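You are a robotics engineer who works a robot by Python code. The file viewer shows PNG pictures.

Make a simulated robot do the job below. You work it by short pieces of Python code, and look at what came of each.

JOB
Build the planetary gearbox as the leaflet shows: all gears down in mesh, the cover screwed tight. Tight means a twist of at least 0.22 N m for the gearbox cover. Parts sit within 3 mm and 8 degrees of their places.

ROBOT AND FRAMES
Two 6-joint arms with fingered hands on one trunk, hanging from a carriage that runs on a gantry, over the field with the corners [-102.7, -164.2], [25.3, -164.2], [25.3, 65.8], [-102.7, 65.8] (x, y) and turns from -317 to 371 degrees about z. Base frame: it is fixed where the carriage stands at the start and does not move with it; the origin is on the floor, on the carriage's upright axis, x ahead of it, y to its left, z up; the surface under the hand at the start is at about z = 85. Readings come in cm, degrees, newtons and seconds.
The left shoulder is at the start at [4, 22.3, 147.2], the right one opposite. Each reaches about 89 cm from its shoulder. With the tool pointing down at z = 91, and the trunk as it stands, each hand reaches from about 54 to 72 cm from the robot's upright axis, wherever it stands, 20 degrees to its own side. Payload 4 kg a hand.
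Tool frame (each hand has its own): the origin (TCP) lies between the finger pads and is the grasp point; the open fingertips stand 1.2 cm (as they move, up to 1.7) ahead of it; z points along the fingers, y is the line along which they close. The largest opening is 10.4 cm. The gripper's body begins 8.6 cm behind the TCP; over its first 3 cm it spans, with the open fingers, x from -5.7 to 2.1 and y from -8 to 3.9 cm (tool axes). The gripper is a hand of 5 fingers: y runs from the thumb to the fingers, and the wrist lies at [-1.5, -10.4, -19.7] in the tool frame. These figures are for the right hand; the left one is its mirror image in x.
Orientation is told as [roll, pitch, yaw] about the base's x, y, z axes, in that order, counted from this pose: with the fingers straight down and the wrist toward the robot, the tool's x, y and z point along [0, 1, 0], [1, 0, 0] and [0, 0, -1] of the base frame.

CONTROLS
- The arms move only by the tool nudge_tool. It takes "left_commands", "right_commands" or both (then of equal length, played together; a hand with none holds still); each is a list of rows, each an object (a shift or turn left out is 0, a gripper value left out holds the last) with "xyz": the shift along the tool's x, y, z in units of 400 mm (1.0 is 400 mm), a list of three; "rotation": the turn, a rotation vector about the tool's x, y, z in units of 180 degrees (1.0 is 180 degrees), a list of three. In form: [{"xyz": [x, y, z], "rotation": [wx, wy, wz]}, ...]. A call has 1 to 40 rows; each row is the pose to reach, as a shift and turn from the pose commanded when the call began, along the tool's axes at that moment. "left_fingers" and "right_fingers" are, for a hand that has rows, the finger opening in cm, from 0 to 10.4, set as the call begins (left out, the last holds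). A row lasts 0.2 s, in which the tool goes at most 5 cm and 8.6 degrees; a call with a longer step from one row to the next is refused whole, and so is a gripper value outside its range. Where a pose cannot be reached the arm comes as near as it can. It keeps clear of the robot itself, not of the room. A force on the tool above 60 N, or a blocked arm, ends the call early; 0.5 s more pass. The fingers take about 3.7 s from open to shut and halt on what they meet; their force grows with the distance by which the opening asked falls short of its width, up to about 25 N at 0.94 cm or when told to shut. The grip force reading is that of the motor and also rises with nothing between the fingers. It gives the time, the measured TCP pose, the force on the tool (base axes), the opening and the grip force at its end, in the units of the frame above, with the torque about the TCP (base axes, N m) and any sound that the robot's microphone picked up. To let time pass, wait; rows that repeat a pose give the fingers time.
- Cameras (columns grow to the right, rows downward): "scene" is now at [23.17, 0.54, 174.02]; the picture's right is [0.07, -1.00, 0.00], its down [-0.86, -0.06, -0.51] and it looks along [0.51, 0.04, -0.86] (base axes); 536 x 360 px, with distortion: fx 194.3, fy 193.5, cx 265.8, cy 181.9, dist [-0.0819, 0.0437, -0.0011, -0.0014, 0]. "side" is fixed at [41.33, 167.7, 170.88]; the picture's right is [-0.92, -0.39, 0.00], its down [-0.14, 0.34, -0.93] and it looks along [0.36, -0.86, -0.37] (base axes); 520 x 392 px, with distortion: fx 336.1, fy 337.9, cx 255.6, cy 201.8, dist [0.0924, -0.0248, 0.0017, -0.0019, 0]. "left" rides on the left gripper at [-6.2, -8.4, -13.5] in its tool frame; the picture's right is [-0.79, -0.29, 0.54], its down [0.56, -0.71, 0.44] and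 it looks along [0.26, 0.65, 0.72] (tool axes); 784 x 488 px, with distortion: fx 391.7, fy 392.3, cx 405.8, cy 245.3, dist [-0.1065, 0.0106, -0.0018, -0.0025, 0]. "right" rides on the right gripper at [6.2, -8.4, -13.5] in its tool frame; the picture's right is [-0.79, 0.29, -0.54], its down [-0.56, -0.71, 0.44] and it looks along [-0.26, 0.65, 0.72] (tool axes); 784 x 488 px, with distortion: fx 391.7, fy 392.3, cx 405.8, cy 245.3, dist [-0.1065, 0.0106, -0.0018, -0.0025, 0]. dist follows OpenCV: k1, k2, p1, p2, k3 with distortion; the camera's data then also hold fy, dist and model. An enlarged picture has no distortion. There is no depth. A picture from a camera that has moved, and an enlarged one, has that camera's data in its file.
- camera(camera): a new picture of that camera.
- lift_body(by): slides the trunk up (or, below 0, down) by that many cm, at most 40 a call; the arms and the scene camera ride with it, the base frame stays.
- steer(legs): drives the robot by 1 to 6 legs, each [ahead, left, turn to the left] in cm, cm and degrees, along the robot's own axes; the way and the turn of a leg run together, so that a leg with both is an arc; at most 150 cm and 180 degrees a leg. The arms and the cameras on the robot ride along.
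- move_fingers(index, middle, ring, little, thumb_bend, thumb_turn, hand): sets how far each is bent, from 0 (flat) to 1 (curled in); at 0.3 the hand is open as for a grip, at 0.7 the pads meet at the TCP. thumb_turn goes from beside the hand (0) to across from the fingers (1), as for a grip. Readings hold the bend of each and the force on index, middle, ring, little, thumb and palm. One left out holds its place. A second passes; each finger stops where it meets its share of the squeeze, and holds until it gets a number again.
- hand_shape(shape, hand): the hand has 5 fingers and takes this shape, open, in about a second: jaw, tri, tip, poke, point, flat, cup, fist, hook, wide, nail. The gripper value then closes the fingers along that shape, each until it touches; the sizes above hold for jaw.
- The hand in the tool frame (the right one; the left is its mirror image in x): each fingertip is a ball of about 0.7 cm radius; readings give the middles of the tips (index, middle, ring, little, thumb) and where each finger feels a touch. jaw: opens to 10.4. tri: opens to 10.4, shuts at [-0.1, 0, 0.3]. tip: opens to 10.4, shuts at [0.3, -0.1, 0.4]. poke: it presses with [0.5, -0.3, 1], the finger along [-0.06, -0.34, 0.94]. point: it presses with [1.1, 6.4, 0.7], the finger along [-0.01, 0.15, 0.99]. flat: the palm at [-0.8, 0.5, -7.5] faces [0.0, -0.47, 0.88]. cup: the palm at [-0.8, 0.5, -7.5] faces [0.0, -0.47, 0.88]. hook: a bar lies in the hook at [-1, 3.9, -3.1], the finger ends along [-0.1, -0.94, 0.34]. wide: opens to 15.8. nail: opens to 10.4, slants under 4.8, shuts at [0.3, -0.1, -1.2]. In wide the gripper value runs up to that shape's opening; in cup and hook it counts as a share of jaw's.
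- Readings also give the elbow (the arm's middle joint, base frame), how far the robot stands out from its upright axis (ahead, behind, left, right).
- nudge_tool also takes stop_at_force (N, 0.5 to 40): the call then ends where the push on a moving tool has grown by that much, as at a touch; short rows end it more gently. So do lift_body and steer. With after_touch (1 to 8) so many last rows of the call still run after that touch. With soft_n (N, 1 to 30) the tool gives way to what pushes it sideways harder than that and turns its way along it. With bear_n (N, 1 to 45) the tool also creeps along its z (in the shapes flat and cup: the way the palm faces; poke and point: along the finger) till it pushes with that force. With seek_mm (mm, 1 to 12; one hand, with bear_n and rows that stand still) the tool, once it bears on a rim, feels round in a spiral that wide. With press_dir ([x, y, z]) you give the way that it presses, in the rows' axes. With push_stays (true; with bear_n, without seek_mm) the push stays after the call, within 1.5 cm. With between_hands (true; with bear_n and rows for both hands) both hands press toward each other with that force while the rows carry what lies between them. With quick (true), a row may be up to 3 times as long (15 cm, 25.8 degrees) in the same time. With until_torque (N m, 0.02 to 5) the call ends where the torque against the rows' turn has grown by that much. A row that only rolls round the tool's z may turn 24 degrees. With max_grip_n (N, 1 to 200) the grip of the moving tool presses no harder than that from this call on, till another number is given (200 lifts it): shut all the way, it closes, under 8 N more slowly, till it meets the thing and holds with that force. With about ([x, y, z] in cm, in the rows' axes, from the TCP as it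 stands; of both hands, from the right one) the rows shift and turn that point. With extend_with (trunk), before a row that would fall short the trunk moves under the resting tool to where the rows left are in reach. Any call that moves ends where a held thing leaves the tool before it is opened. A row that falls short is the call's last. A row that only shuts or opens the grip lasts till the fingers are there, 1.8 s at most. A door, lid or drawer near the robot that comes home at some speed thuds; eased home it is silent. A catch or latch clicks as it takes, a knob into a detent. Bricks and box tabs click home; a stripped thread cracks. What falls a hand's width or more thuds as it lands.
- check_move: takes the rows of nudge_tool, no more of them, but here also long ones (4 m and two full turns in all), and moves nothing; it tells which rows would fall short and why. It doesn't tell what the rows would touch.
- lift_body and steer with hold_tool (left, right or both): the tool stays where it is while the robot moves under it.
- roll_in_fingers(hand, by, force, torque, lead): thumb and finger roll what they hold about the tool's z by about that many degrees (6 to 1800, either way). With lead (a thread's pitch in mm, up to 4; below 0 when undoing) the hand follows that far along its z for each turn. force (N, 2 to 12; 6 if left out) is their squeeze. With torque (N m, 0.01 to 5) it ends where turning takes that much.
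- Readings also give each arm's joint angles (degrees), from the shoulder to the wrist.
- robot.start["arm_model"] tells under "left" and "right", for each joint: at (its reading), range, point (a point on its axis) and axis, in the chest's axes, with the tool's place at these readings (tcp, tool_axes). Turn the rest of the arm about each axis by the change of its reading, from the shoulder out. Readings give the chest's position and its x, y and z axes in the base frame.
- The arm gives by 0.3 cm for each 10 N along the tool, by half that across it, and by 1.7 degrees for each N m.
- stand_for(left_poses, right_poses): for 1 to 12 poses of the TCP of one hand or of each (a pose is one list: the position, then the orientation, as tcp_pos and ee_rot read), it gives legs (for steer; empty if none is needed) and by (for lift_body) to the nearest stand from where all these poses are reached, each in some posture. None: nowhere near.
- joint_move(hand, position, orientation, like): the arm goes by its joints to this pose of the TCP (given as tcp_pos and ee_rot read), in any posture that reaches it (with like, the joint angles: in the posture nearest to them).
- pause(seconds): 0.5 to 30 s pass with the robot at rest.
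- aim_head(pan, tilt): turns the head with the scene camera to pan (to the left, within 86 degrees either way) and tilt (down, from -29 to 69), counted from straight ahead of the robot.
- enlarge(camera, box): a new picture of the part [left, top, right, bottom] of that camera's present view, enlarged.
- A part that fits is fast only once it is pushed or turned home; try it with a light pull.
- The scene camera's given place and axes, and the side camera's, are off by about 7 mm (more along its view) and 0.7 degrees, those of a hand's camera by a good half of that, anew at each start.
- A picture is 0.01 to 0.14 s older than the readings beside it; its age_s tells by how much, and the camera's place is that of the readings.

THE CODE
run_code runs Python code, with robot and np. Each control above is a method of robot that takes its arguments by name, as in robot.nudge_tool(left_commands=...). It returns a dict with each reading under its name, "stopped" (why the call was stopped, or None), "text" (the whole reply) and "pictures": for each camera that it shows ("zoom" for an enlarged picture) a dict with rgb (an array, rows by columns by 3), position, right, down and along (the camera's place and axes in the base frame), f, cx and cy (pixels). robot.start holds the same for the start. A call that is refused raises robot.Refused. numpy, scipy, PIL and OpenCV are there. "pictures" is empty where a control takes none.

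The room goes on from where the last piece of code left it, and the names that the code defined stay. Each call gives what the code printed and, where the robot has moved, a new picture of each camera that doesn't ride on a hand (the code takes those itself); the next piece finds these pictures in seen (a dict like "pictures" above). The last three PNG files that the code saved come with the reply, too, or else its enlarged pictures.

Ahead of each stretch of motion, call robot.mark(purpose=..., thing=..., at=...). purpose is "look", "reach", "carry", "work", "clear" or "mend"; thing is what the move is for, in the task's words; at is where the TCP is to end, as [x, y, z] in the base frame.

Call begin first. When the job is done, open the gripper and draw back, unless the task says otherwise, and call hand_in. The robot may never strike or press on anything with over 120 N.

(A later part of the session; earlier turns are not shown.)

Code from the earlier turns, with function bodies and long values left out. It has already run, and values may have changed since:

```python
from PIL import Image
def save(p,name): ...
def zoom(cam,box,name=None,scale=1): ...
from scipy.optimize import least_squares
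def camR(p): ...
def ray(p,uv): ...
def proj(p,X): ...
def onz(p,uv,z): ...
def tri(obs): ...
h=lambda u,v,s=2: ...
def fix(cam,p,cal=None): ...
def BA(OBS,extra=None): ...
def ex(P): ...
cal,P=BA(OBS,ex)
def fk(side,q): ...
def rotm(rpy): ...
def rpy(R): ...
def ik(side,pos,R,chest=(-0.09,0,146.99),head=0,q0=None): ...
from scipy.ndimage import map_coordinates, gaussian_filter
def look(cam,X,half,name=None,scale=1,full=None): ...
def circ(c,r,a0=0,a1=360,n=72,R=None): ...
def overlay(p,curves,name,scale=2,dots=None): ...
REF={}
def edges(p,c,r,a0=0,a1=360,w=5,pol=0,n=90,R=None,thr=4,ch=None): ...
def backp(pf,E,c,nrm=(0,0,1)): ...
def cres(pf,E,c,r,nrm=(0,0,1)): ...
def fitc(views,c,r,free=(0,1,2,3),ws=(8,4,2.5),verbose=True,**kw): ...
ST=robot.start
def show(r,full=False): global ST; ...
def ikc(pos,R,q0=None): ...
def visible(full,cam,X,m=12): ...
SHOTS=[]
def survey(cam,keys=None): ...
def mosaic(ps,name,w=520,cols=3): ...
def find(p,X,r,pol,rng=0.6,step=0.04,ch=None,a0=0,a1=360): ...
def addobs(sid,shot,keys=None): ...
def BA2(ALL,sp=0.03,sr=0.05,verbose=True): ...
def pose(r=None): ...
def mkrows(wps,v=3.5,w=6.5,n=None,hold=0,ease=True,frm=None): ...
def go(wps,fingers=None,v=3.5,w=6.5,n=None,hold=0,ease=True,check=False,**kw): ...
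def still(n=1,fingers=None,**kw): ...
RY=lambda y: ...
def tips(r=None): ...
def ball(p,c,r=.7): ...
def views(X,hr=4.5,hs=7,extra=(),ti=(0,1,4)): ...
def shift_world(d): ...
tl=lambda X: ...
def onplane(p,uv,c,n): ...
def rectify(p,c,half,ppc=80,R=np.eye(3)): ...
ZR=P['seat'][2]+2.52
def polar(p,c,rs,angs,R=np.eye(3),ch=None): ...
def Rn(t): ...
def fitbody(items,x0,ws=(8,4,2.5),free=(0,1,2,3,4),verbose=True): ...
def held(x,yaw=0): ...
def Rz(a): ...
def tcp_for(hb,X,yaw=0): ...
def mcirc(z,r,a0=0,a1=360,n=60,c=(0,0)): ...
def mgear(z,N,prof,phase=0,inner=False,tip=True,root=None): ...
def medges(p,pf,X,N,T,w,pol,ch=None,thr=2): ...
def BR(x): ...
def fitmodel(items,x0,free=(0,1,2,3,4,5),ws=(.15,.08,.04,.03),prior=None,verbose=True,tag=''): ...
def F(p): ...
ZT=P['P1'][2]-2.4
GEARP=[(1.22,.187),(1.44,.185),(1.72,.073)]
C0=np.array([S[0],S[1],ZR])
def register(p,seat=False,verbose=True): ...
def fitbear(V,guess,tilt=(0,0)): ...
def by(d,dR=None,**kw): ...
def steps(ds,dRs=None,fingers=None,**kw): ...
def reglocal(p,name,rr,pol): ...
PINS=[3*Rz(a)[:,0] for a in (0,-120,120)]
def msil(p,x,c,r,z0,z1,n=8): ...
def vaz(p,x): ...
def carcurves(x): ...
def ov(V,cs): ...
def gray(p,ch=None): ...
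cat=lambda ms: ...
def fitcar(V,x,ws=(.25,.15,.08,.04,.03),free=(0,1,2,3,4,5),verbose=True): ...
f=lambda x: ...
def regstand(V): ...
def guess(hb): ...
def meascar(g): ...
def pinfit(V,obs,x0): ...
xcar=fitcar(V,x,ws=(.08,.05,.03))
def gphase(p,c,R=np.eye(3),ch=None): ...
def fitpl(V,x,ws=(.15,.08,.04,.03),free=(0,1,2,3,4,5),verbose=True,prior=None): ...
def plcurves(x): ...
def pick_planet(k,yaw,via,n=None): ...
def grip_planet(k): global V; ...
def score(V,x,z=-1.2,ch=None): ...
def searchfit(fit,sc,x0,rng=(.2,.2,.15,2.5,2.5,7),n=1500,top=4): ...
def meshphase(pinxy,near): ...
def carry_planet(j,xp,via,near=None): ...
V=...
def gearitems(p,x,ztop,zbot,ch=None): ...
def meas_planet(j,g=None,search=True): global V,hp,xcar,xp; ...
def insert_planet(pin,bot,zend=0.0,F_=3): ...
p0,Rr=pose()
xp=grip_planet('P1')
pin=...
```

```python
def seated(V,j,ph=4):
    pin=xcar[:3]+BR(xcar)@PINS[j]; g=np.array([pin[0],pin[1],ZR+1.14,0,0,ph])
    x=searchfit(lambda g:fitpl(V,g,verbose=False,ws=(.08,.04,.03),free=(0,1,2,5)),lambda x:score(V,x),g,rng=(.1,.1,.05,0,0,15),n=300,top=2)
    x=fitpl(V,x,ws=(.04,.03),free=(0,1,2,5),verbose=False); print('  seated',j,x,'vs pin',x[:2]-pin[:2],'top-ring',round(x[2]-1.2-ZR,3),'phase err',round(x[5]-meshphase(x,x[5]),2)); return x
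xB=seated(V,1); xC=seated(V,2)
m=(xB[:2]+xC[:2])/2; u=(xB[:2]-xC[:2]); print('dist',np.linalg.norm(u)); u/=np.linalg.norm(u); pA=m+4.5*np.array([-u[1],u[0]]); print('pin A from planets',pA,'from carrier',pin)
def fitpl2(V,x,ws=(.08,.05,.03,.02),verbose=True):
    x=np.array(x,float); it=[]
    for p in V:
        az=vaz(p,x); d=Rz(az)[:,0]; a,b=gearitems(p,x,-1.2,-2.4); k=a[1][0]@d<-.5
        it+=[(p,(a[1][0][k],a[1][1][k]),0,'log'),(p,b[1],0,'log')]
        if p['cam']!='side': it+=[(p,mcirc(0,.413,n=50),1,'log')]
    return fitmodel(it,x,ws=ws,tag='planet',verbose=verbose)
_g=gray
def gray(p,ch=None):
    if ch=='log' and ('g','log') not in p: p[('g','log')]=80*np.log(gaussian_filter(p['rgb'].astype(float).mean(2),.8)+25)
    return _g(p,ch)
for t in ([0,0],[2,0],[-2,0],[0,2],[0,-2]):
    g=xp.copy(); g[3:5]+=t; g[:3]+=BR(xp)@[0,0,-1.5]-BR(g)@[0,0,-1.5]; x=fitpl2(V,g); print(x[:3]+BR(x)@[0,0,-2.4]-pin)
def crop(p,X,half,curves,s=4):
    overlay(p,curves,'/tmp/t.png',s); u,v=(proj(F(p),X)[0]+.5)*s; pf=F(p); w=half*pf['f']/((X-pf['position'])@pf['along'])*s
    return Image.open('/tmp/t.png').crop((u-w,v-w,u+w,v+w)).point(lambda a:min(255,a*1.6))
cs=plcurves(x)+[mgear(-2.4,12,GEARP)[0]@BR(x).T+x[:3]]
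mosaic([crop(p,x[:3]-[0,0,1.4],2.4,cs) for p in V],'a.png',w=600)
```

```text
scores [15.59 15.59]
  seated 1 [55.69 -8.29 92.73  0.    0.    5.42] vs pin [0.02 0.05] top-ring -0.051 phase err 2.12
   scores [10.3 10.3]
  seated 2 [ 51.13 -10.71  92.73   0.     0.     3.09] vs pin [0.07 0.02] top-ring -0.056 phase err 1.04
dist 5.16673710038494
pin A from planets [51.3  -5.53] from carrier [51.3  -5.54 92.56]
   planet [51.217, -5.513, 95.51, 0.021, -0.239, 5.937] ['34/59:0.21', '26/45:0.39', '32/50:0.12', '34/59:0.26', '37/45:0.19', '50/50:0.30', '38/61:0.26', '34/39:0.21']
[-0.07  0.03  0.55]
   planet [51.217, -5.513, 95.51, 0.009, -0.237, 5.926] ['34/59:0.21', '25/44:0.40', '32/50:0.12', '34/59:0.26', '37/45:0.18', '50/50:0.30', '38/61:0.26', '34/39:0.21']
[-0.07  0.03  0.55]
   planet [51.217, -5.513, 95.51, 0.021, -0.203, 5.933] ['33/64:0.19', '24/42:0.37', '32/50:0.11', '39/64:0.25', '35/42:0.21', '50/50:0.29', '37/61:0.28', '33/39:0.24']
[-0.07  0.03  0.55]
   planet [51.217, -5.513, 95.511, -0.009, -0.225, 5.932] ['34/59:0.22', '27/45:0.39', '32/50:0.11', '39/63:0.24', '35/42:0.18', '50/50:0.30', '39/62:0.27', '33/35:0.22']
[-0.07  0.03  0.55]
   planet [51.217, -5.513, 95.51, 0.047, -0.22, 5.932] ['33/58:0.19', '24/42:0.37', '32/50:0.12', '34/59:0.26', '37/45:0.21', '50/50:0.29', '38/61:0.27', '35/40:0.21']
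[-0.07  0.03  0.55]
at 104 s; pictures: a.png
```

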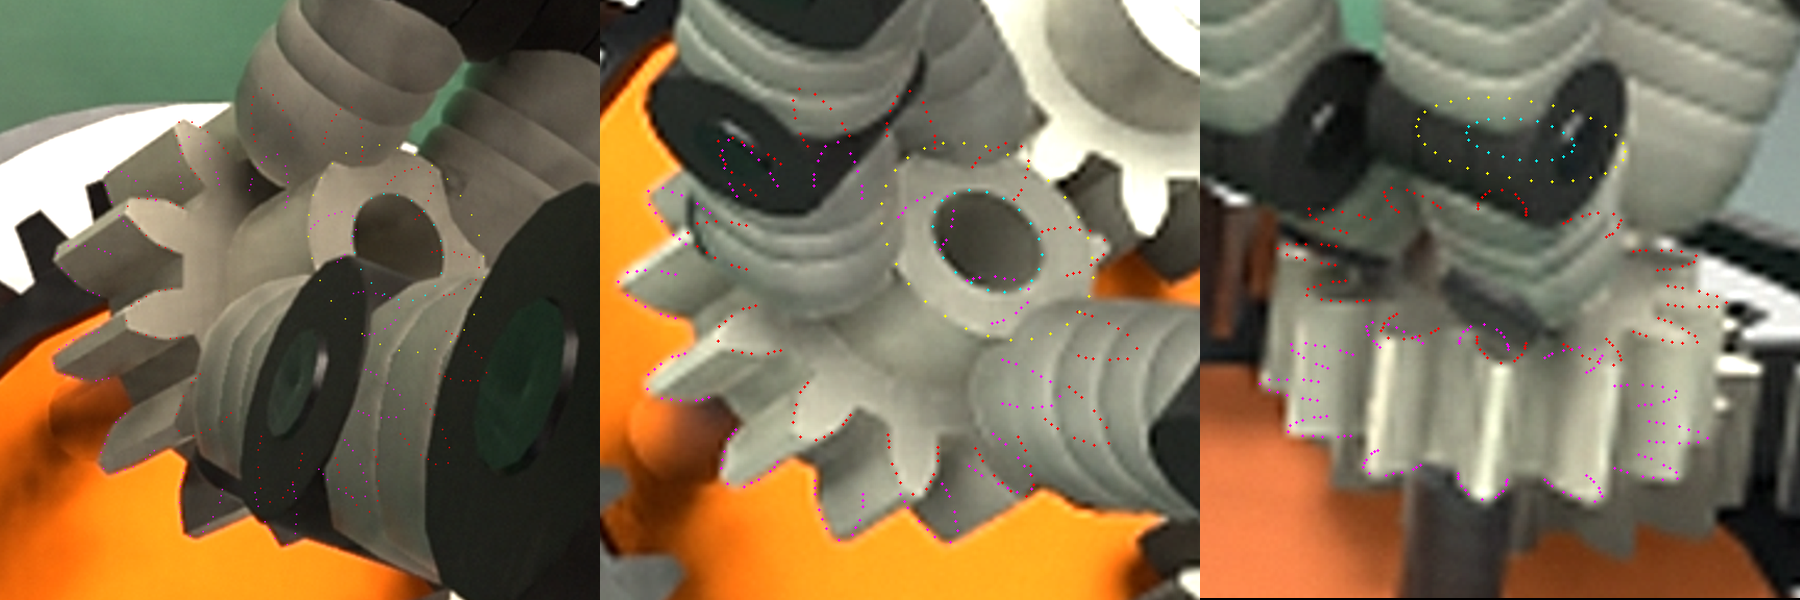

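```python
xp=x.copy(); hp=held(xp,xp[5]); bot=xp[:3]+BR(xp)@[0,0,-2.4]; xp[5]-=0.7
r=insert_planet(pin,bot)
pin,bot=meas_planet(0); x=fitpl2(V,xp); print(x[2]-1.2-ZR)
# sun on the mat
vs=[SHOTS[i]['sun'] for i in (0,2,3,6)]+[REF['sun'][0],REF['sun'][1]]
for p in vs: p['shift']=np.zeros(3); p['shift']=P['sun top']-find(p,P['sun top'],.4,-1)[0][:3]
YEL=(.7,.3,-1)
ph=gphase(vs[0],np.r_[P['sun top'][:2],ZT+1.2],ch=(1,0,0))
xs0=fitmodel([(p,mgear(0,12,GEARP),-1,(1,0,0)) for p in vs],[*P['sun top'][:2],ZT+1.2,0,0,ph],free=(0,1,2,5)); print(P['sun top'])
overlay(vs[-1],[circ(xs0[:3]+[0,0,z],rr) for z,rr in ((0,.7),(1.2,.7),(1.2,.5),(4,.4))],'c.png',2)
```

```text
t 106.5 stop: None | tcp [51.14, -5.41, 92.84] [-0.8, -0.8, 59.0] F [0.0, -0.7, 0.5] T [0.02, -0.01, 0.04] gap 0.73 ff [3.3, 4.7, 0.1, 0.0, 7.5, 0.0]
   > right_touch: [[0.26, 0.65, 0.42], [-0.75, 0.62, 0.46], -, -, [0.0, -0.71, 0.27]]
   > right joints allow a turn about the tool's z of: [150.0, -60.0]
  carrier [ 52.7   -8.23  92.56   0.     0.   117.68]
   scores [5.51 5.74 5.57 6.03]
   planet [51.292, -5.43, 92.75, -0.789, -0.804, 5.871] ['38/156:0.33', '16/45:0.39', '18/30:0.27', '12/40:0.39', '48/156:0.30', '5/42:0.68', '17/30:0.33', '9/40:0.24', '53/156:0.39', '0/35:1.34', '2/30:0.53', '1/40:1.13']
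  bottom - pin top [ 0.02  0.11 -2.21] tilt [-0.79 -0.8 ] phase err -0.11616277593580637 gear top - ring top -0.0315657297379488
   planet [51.31, -5.423, 92.727, -0.471, -0.126, 6.616] ['22/59:0.36', '18/45:0.20', '30/50:0.18', '37/62:0.22', '9/42:0.57', '37/50:0.13', '43/62:0.30', '7/35:0.30']
-0.05461236707516548
    [55.448, 9.858, 86.249, 0.0, 0.0, -5.342] ['137/156:0.14', '117/156:0.37', '105/156:0.47', '135/156:0.11', '138/156:0.11', '132/156:0.19']
[55.45  9.85 90.25]
at 107 s; pictures: scene, side, a.png, b.png, c.png
```

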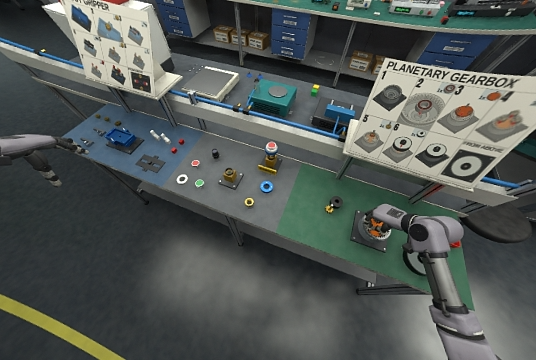

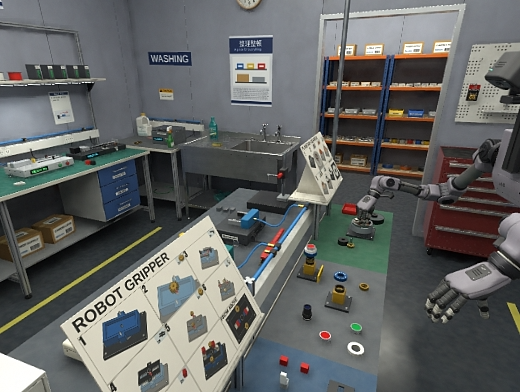

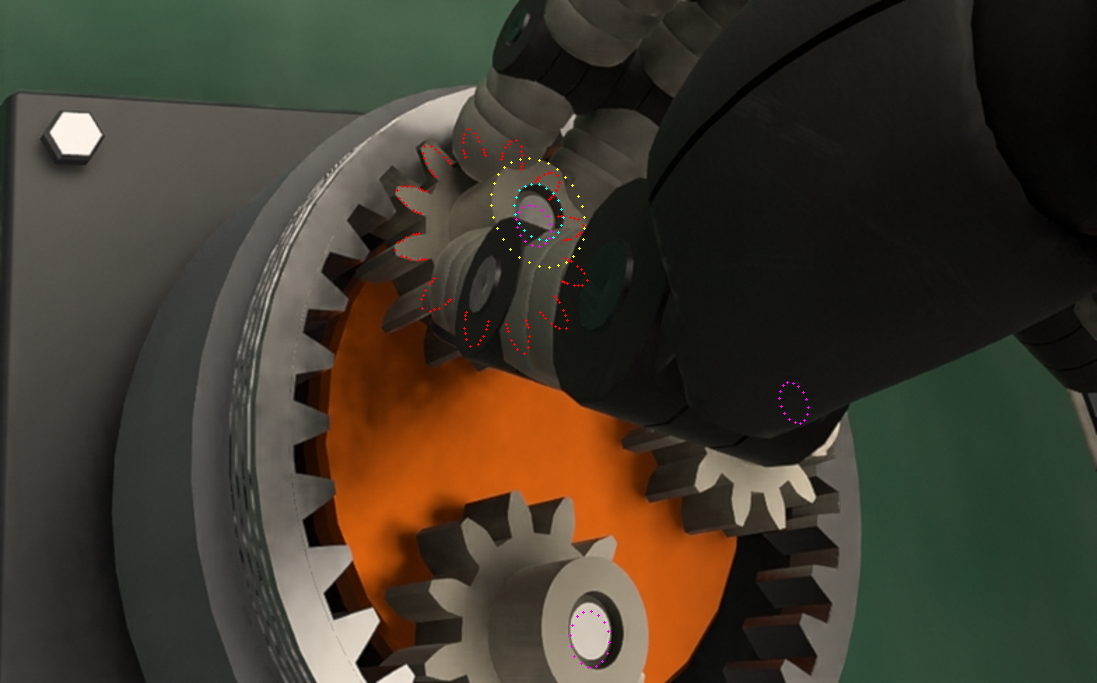

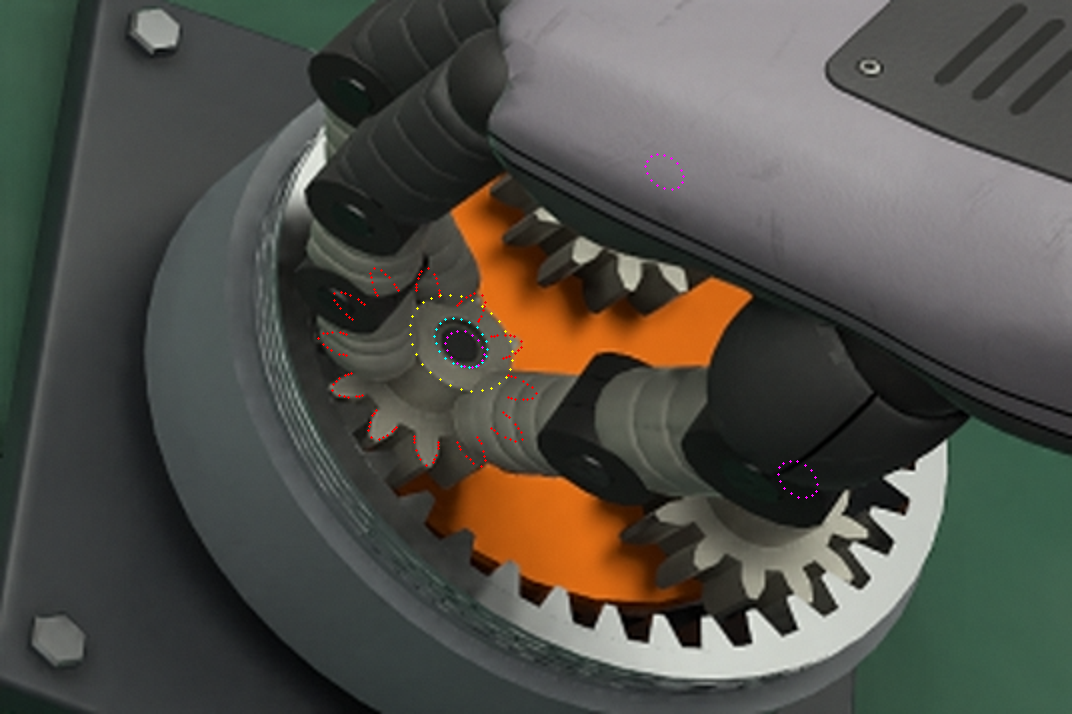

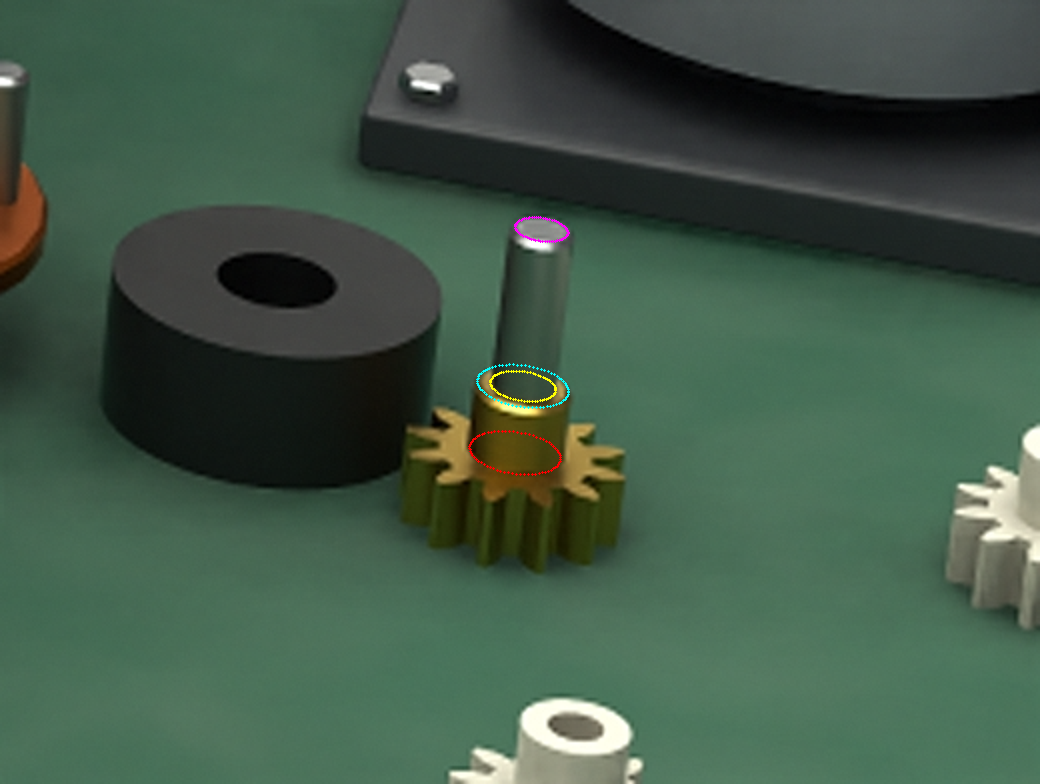

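```python
robot.mark(purpose='clear',thing='planet gear',at=(pose()[0]+[0,0,2.2]).tolist())
r=still(1,fingers=2.3)
p0,Rr=pose(); R=RY(32); off=np.array([-.15,.08,0]); tgt=np.r_[xs0[:2],ZT+3.45+.35]-R@off
wps=[(p0+[0,0,2.2],None),([54,5,94.8],RY(40)),(tgt+[0,-.08,3.0],R)]
c=robot.check_move(right_commands=mkrows(wps+[(tgt,R)])); print(c['text'].split('\n')[0]); assert 'every row' in c['text']
robot.mark(purpose='reach',thing='sun gear',at=tgt.tolist())
go(wps)
p=look('right',xs0[:3]+[0,0,1.5],5.5); x=fitmodel([(p,mgear(0,12,GEARP),-1,(1,0,0)),(p,mcirc(4,.4),-1,None)],xs0,free=(0,1,2),ws=(.25,.15,.08,.04),prior=[.05]*6); sh=xs0[:3]-x[:3]; print('hand offset',sh)
assert np.linalg.norm(sh)<.4
r=go([(tgt-sh*[.7,.7,0],R)],v=.8,stop_at_force=3); print(r['right_fingertips'])
V=views(xs0[:3]+[0,0,1.5],hr=5.5,hs=7); shs=[]
for p in V:
    x=fitmodel([(p,mgear(0,12,GEARP),-1,(1,0,0)),(p,mcirc(4,.4),0,None)],xs0,free=(0,1,2),ws=(.25,.15,.08,.04),prior=[.05]*6); shs.append(xs0[:3]-x[:3])
p0,Rr=pose(); print(shs,'shaft in tool',tl(np.r_[xs0[:2],p0[2]]-shs[0]))
```

```text
t 108.2 stop: None | tcp [51.13, -5.36, 92.82] [-0.8, -0.9, 59.0] F [0.3, 0.8, 1.4] T [-0.02, -0.03, -0.03] gap 2.24 ff [1.4, 0.1, 0.1, 0.0, 0.1, 0.1]
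   > right_mean force: [0.2, -0.26, 0.67]
   > right_touch: [[0.87, 2.02, 1.18], -, -, -, -]
   > right joints allow a turn about the tool's z of: [150.0, -60.0]
every row is in reach
t 111.2 stop: None | tcp [55.43, 9.76, 92.06] [-0.1, 0.2, 32.2] F [-0.8, -0.1, -0.6] T [0.01, 0.02, 0.01] gap 2.22 ff [0.0, 0.0, 0.0, 0.0, 0.1, 0.1]
   > right joints allow a turn about the tool's z of: [50.0, -110.0]
    [55.382, 9.813, 86.256, 0.0, 0.0, -5.342] ['123/156:0.14', '43/60:0.09']
hand offset [ 0.07  0.05 -0.01]
t 113.8 stop: None | tcp [55.05, 10.0, 88.55] [-0.1, -0.3, 31.5] F [-0.1, -1.1, -0.7] T [-0.02, 0.02, -0.01] gap 2.22 ff [0.0, 0.1, 0.0, 0.1, 0.0, 0.0]
   > right joints allow a turn about the tool's z of: [50.0, -100.0]
[[0.74, 1.75, 0.44], [-1.0, 1.86, 0.38], [-2.61, -0.73, -5.6], [-4.15, -0.99, -6.2], [-0.01, -2.04, 0.29]]
    [55.417, 9.749, 86.27, 0.0, 0.0, -5.342] ['79/156:0.20', '49/60:0.23']
    [55.39, 9.832, 86.232, 0.0, 0.0, -5.342] ['77/156:0.17', '35/60:0.27']
    [55.446, 9.843, 86.246, 0.0, 0.0, -5.342] ['114/156:0.17', '57/60:0.20']
[array([ 0.03,  0.11, -0.02]), array([0.06, 0.03, 0.02]), array([0.  , 0.02, 0.  ])] shaft in tool [-0.41  0.18 -0.02]
at 114 s; pictures: scene, side, a.png, b.png, c.png
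```

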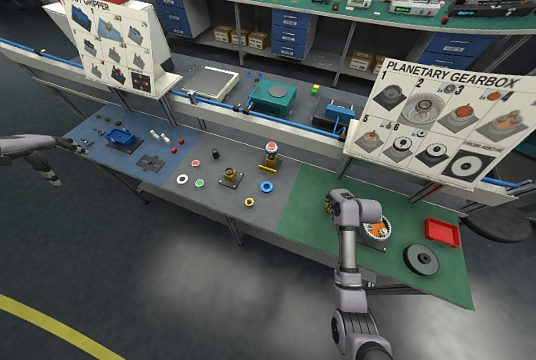

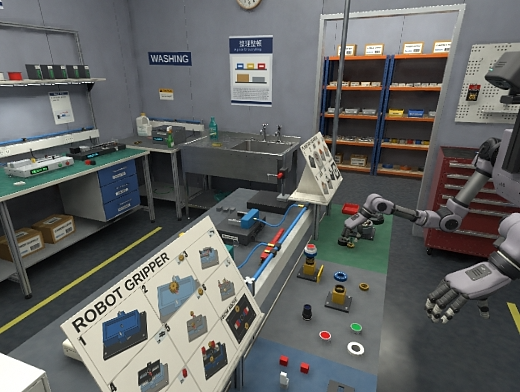

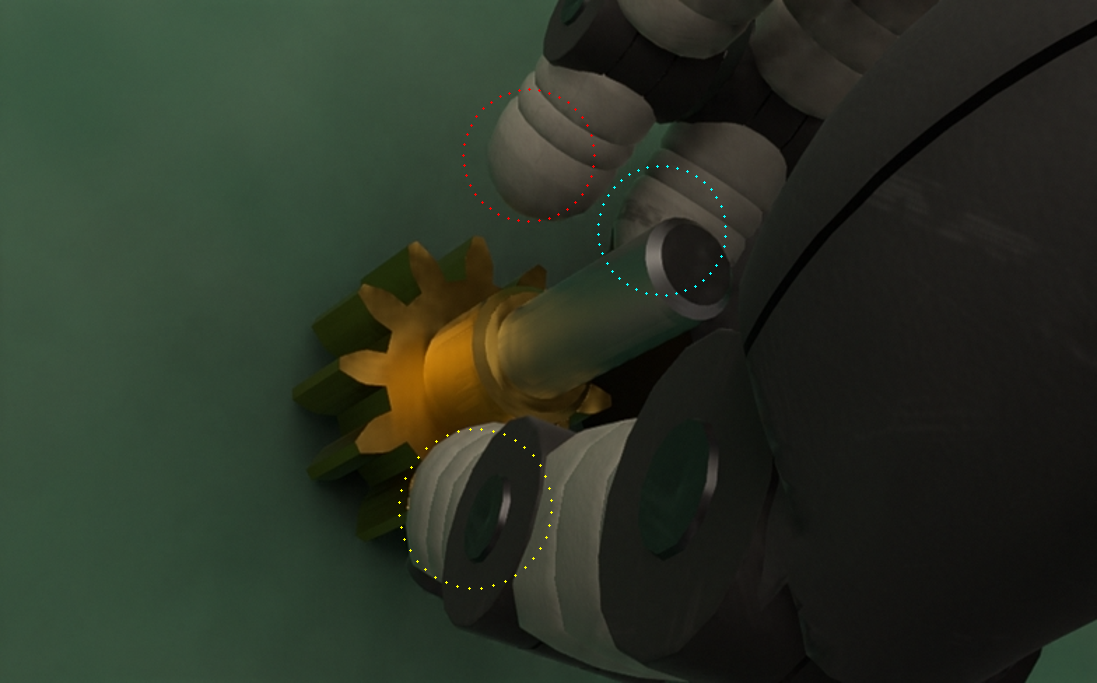

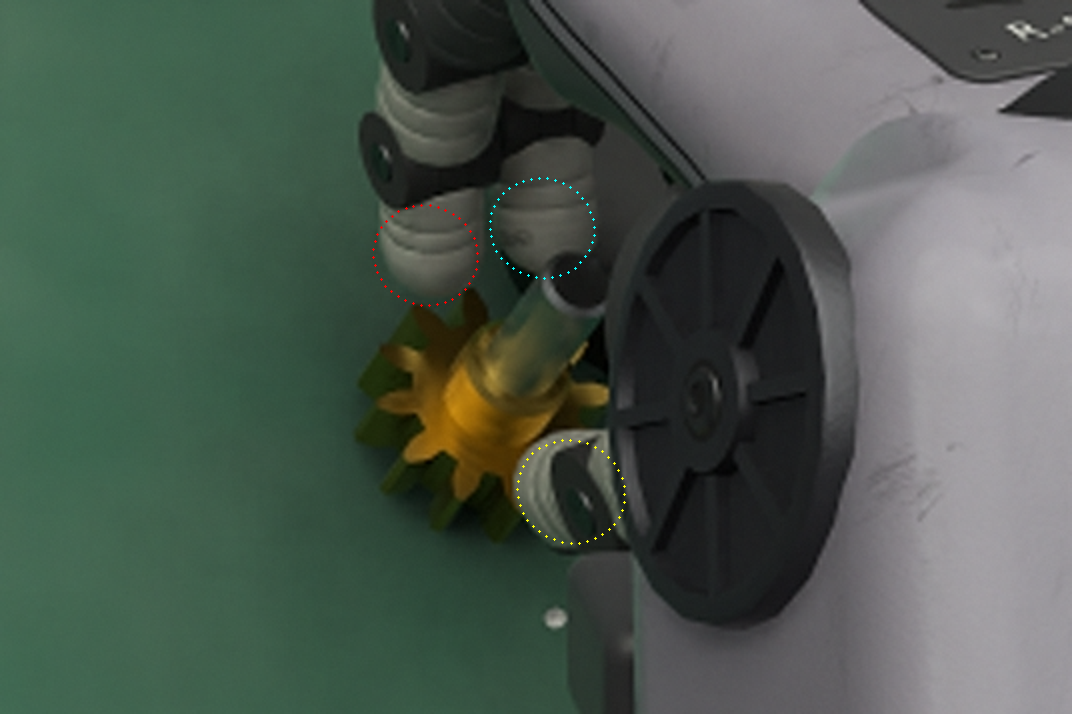

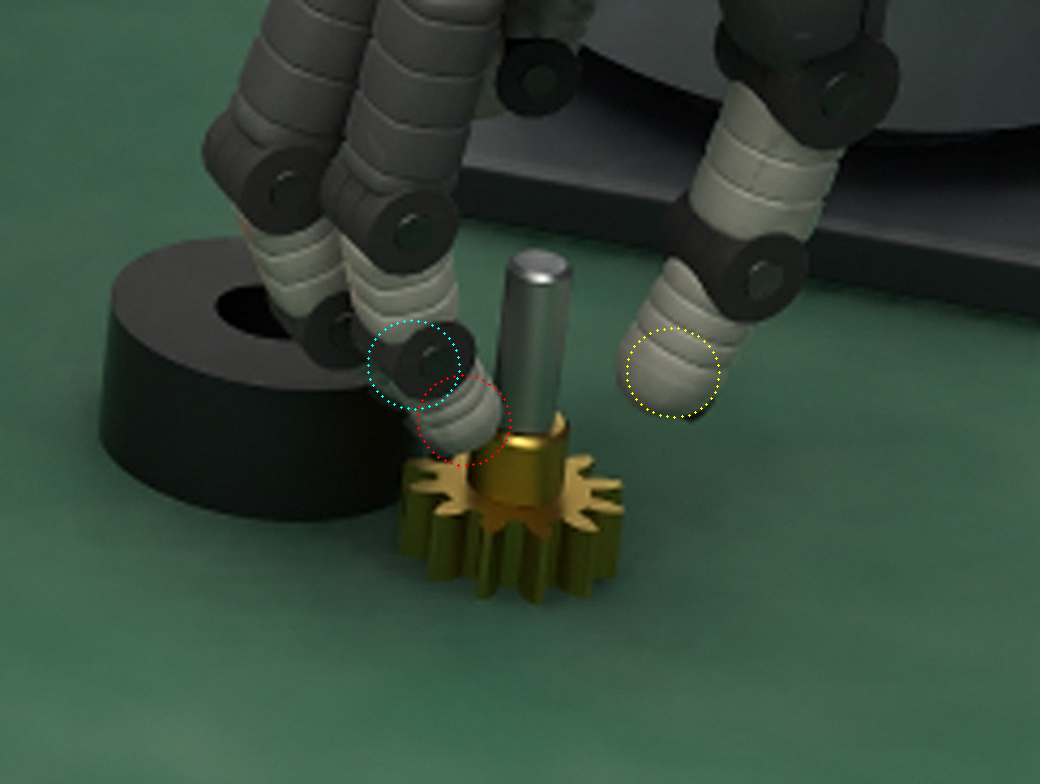

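```python
for p,s in zip(V,shs): p['shift']=s
CT=[(0,0,h(548,153,1.4)),(1,0,h(430,248)),(2,0,h(457,413)),(0,1,h(681,232,1.4)),(1,1,h(546,221)),(0,4,h(483,500,1.4)),(1,4,h(568,484)),(2,4,h(664,373))]
tp=tips(); f=lambda d:np.concatenate([np.cross(tp[j]+d-ray(F(V[k]),uv)[0],ray(F(V[k]),uv)[1]) for k,j,uv in CT]); dl=least_squares(f,np.zeros(3)).x
st=tl(np.r_[xs0[:2],p0[2]]-dl); print('hand true offset',dl,'shaft in tool',st)
d=Rr@((st-[-.15,.02,0])*[1,1,0])+[0,0,88.8-p0[2]-dl[2]]; print(d)
robot.mark(purpose='reach',thing='sun gear',at=(p0+d).tolist())
r=steps([d],fingers=1.7)
r=still(1,fingers=0,max_grip_n=6); print(r['right_fingertips'])
def fitsun(V,x,ws=(.08,.05,.03,.02),verbose=True,free=(0,1,2,3,4,5)):
    """origin at the gear's top face"""
    x=np.array(x,float); it=[]
    for p in V:
        az=vaz(p,x); d=Rz(az)[:,0]; a,b=gearitems(p,x,0,-1.2); k=a[1][0]@d<.5
        it+=[(p,(a[1][0][k],a[1][1][k]),0,'log'),(p,b[1],0,'log'),(p,msil(p,x,(0,0),.7,.3,1.0),0,YEL),(p,mcirc(3.9,.5,az-90,az+90,n=20),0,'log')]
    return fitmodel(it,x,ws=ws,tag='sun',verbose=verbose,free=free)
def suncurves(x):
    R=BR(x); return [mgear(0,12,GEARP)[0]@R.T+x[:3],circ(x[:3]+R@[0,0,4],.4,R=R,n=20),circ(x[:3]+R@[0,0,1.1],.7,R=R,n=20),mgear(-1.2,12,GEARP)[0]@R.T+x[:3]]
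def score2(V,x):
    s=0; R=BR(x)
    for p in V:
        pf=F(p); g=gray(p,'log'); d=Rz(vaz(p,x))[:,0]
        for z in (0,-1.2):
            X,N=MG; k=(X@d<.3) if z==0 else (N@d<-.15)&(X@d<-.3); X=X[k]+[0,0,z]; N=N[k]
            a=proj(pf,(X-N*.035)@R.T+x[:3]); b=proj(pf,(X+N*.035)@R.T+x[:3]); s+=np.mean(np.sqrt(np.abs(map_coordinates(g,a.T[::-1],order=1)-map_coordinates(g,b.T[::-1],order=1))))
    return s
MG=mgear(0,12,GEARP)
V=views(xs0[:3]+[0,0,1.5],hr=5.5,hs=7,ti=())
for p,s in zip(V,shs): p['shift']=s
x=searchfit(lambda g:fitsun(V,g,verbose=False),lambda x:score2(V,x),xs0,rng=(.2,.2,.1,3,3,12),top=6); xs=fitsun(V,x); ov(V,suncurves(xs))
```

```text
hand true offset [0.14 0.04 0.07] shaft in tool [-0.29  0.12  0.07]
[ 0.16 -0.07  0.18]
t 114.5 stop: None | tcp [55.32, 9.87, 88.67] [-0.1, -0.3, 31.5] F [0.1, 0.5, 0.1] T [-0.02, -0.02, 0.01] gap 1.72 ff [0.1, 0.0, 0.0, 0.1, 0.0, 0.0]
   > right joints allow a turn about the tool's z of: [50.0, -100.0]
t 116.0 stop: None | tcp [55.29, 9.87, 88.64] [-0.1, -0.2, 31.5] F [-0.3, -0.2, 0.3] T [-0.01, 0.01, -0.02] gap 0.33 ff [2.1, 2.1, 0.1, 0.0, 4.0, 0.0]
   > right_mean force: [-0.2, 0.15, 0.02]
   > right_touch: [[0.23, 0.58, 0.44], [-0.61, 0.6, 0.44], -, -, [-0.04, -0.33, 0.3]]
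   > right joints allow a turn about the tool's z of: [50.0, -100.0]
[[0.62, 0.89, 0.43], [-1.01, 0.8, 0.36], [-2.61, -0.65, -6.09], [-4.19, -1.03, -6.62], [-0.04, -0.87, 0.35]]
   scores [23.1  23.1  23.11 23.1  23.11 21.61]
   sun [55.443, 9.857, 86.263, -0.412, 0.325, -5.744] ['66/94:0.28', '19/35:0.34', '1/16:0.55', '7/20:0.43', '61/97:0.31', '24/45:0.47', '0/16:9.00', '11/20:0.33', '84/97:0.32', '35/45:0.24', '4/16:0.70', '5/20:0.56']
at 116 s; pictures: scene, side, a.png, b.png, c.png
```

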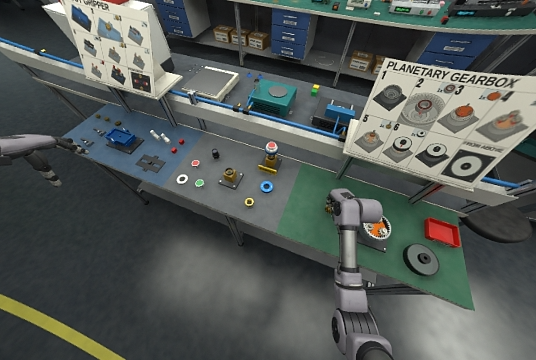

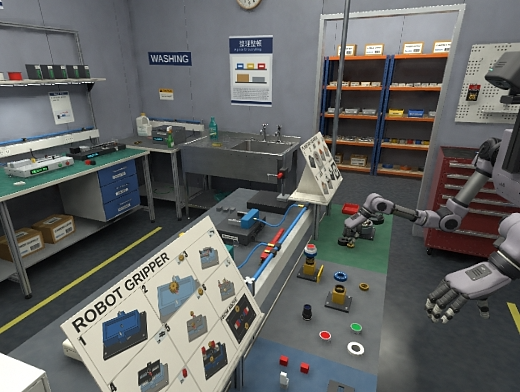

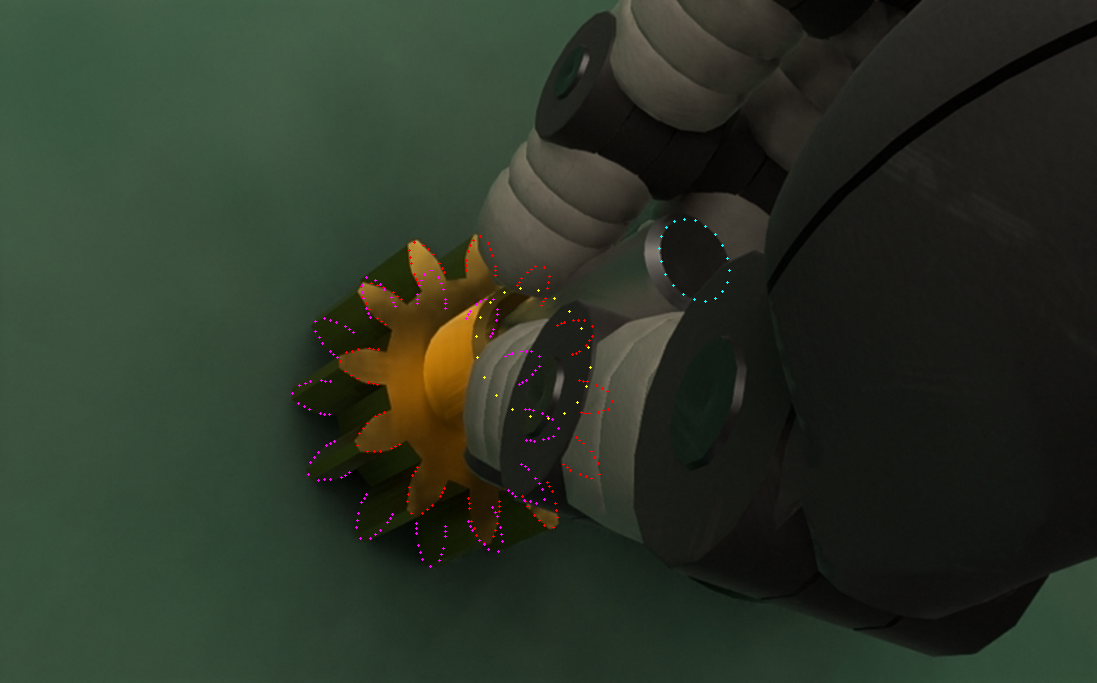

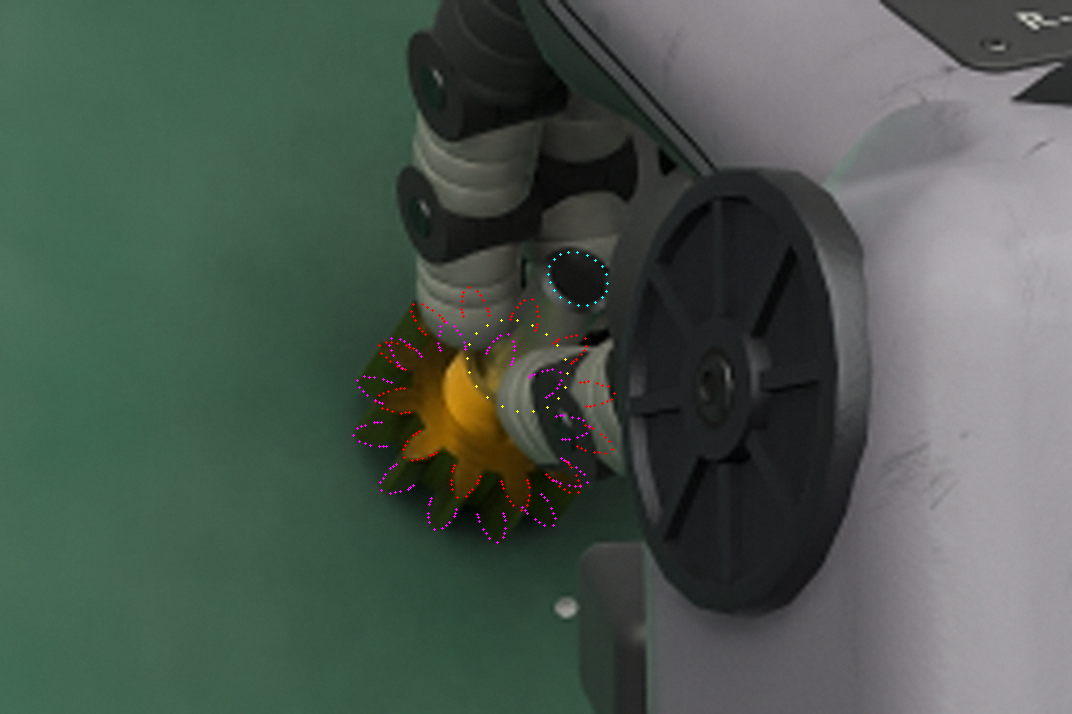

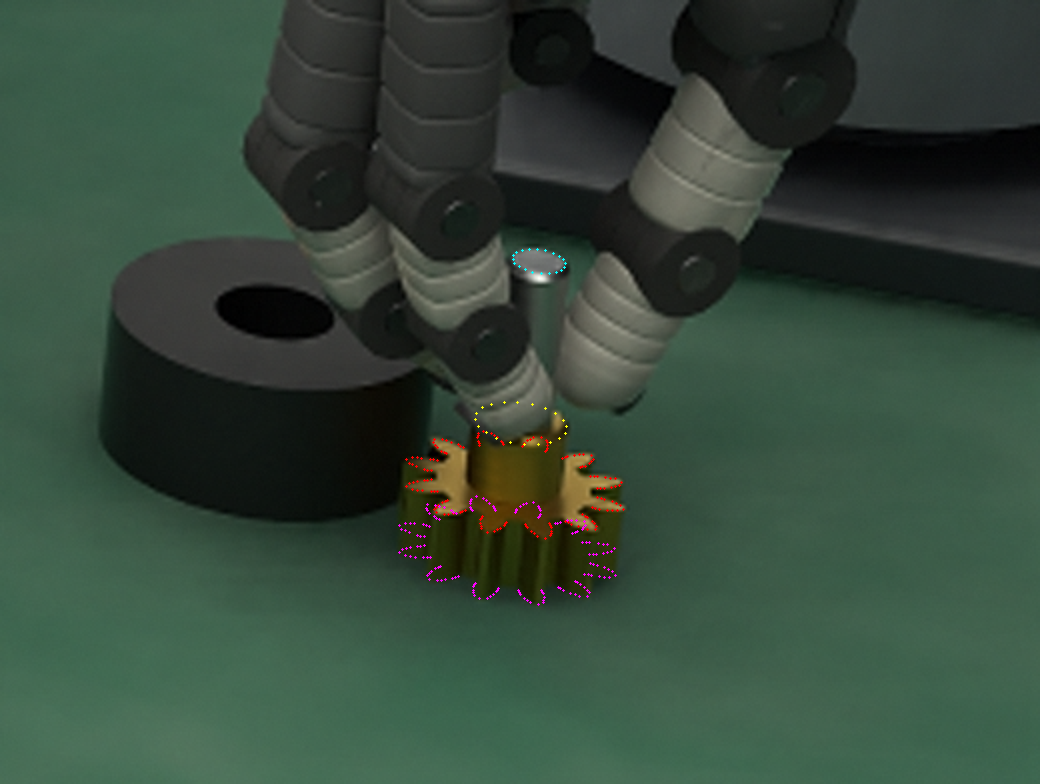

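```python
hs_=held(xs,xs[5]); p0,Rr=pose()
tp_,R=tcp_for(hs_,[52.7,-8.15,93.0+1.2],5.5); print(tp_,rpy(R))
robot.mark(purpose='carry',thing='sun gear',at=tp_.tolist())
r=go([(p0+[-.15,.1,3],None),([54.2,3,96.8],Rz(-5)@R),(tp_+[.3,2,.6],R),(tp_,R)],v=2.5)
def meas_sun(g=None,planets=True):
    global V,xs,hs_,PL
    g=guess(hs_) if g is None else g
    V=views(C0+[0,0,1.2],hr=8.5,hs=8,ti=())
    for p in V: register(p,verbose=False)
    if planets: PL=[seated(V,j) for j in range(3)]
    x=searchfit(lambda g:fitsun(V,g,verbose=False),lambda x:score2(V,x),g,rng=(.25,.25,.2,2,2,6),top=6); xs=fitsun(V,x); hs_=held(xs,xs[5])
    ov(V,suncurves(xs)[:3]+[np.concatenate([plcurves(q)[0] for q in PL])])
    return sun_target()
def sun_target():
    c=np.mean([q[:2] for q in PL],0); th=[np.degrees(np.arctan2(q[1]-c[1],q[0]-c[0])) for q in PL]
    ps=np.array([xs[5]+(15+2*t-q[5]-xs[5]+15)%30-15 for t,q in zip(th,PL)]); bot=xs[:3]+BR(xs)@[0,0,-1.2]
    print('  centre',c,'wanted phases',ps,'sun phase',xs[5].round(2),'bottom off',bot-[c[0],c[1],ZR-.055],'tilt',xs[3:5]); return c,ps,bot
c,ps,bot=meas_sun()
```

```text
[52.54 -8.19 96.58] [ 0.08 -0.69 42.74]
t 119.3 stop: None | tcp [52.51, -8.3, 96.66] [0.0, -0.8, 43.0] F [-0.1, 0.6, -1.0] T [-0.01, -0.02, 0.01] gap 0.22 ff [3.1, 2.6, 0.0, 0.1, 5.1, 0.0]
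   > right_touch: [[0.2, 0.5, 0.37], [-0.57, 0.52, 0.42], -, -, [-0.12, -0.28, 0.25]]
   > right joints allow a turn about the tool's z of: [130.0, -70.0]
   scores [22.29 22.29]
  seated 0 [51.29 -5.45 92.73  0.    0.    7.44] vs pin [-0.01  0.13] top-ring -0.052 phase err -0.23
   scores [9.76 9.76]
  seated 1 [55.66 -8.31 92.72  0.    0.    4.56] vs pin [-0.04  0.05] top-ring -0.06 phase err 0.55
   scores [16.29 16.29]
  seated 2 [ 51.07 -10.67  92.72   0.     0.     2.37] vs pin [-0.03  0.1 ] top-ring -0.06 phase err -2.62
   scores [24.77 24.77 24.77 19.55 24.76 24.76]
   sun [52.711, -8.205, 94.175, -0.887, 0.118, 6.308] ['75/94:0.19', '30/35:0.18', '1/16:1.15', '7/20:0.25', '74/92:0.21', '35/42:0.26', '0/16:0.84', '17/20:0.40', '77/94:0.28', '26/35:0.26', '3/16:0.75', '5/20:0.86']
  centre [52.67 -8.14] wanted phases [1.79 4.   7.76] sun phase 6.31 bottom off [ 0.04 -0.08  1.45] tilt [-0.89  0.12]
at 119 s; pictures: scene, side, a.png, b.png, c.png
```

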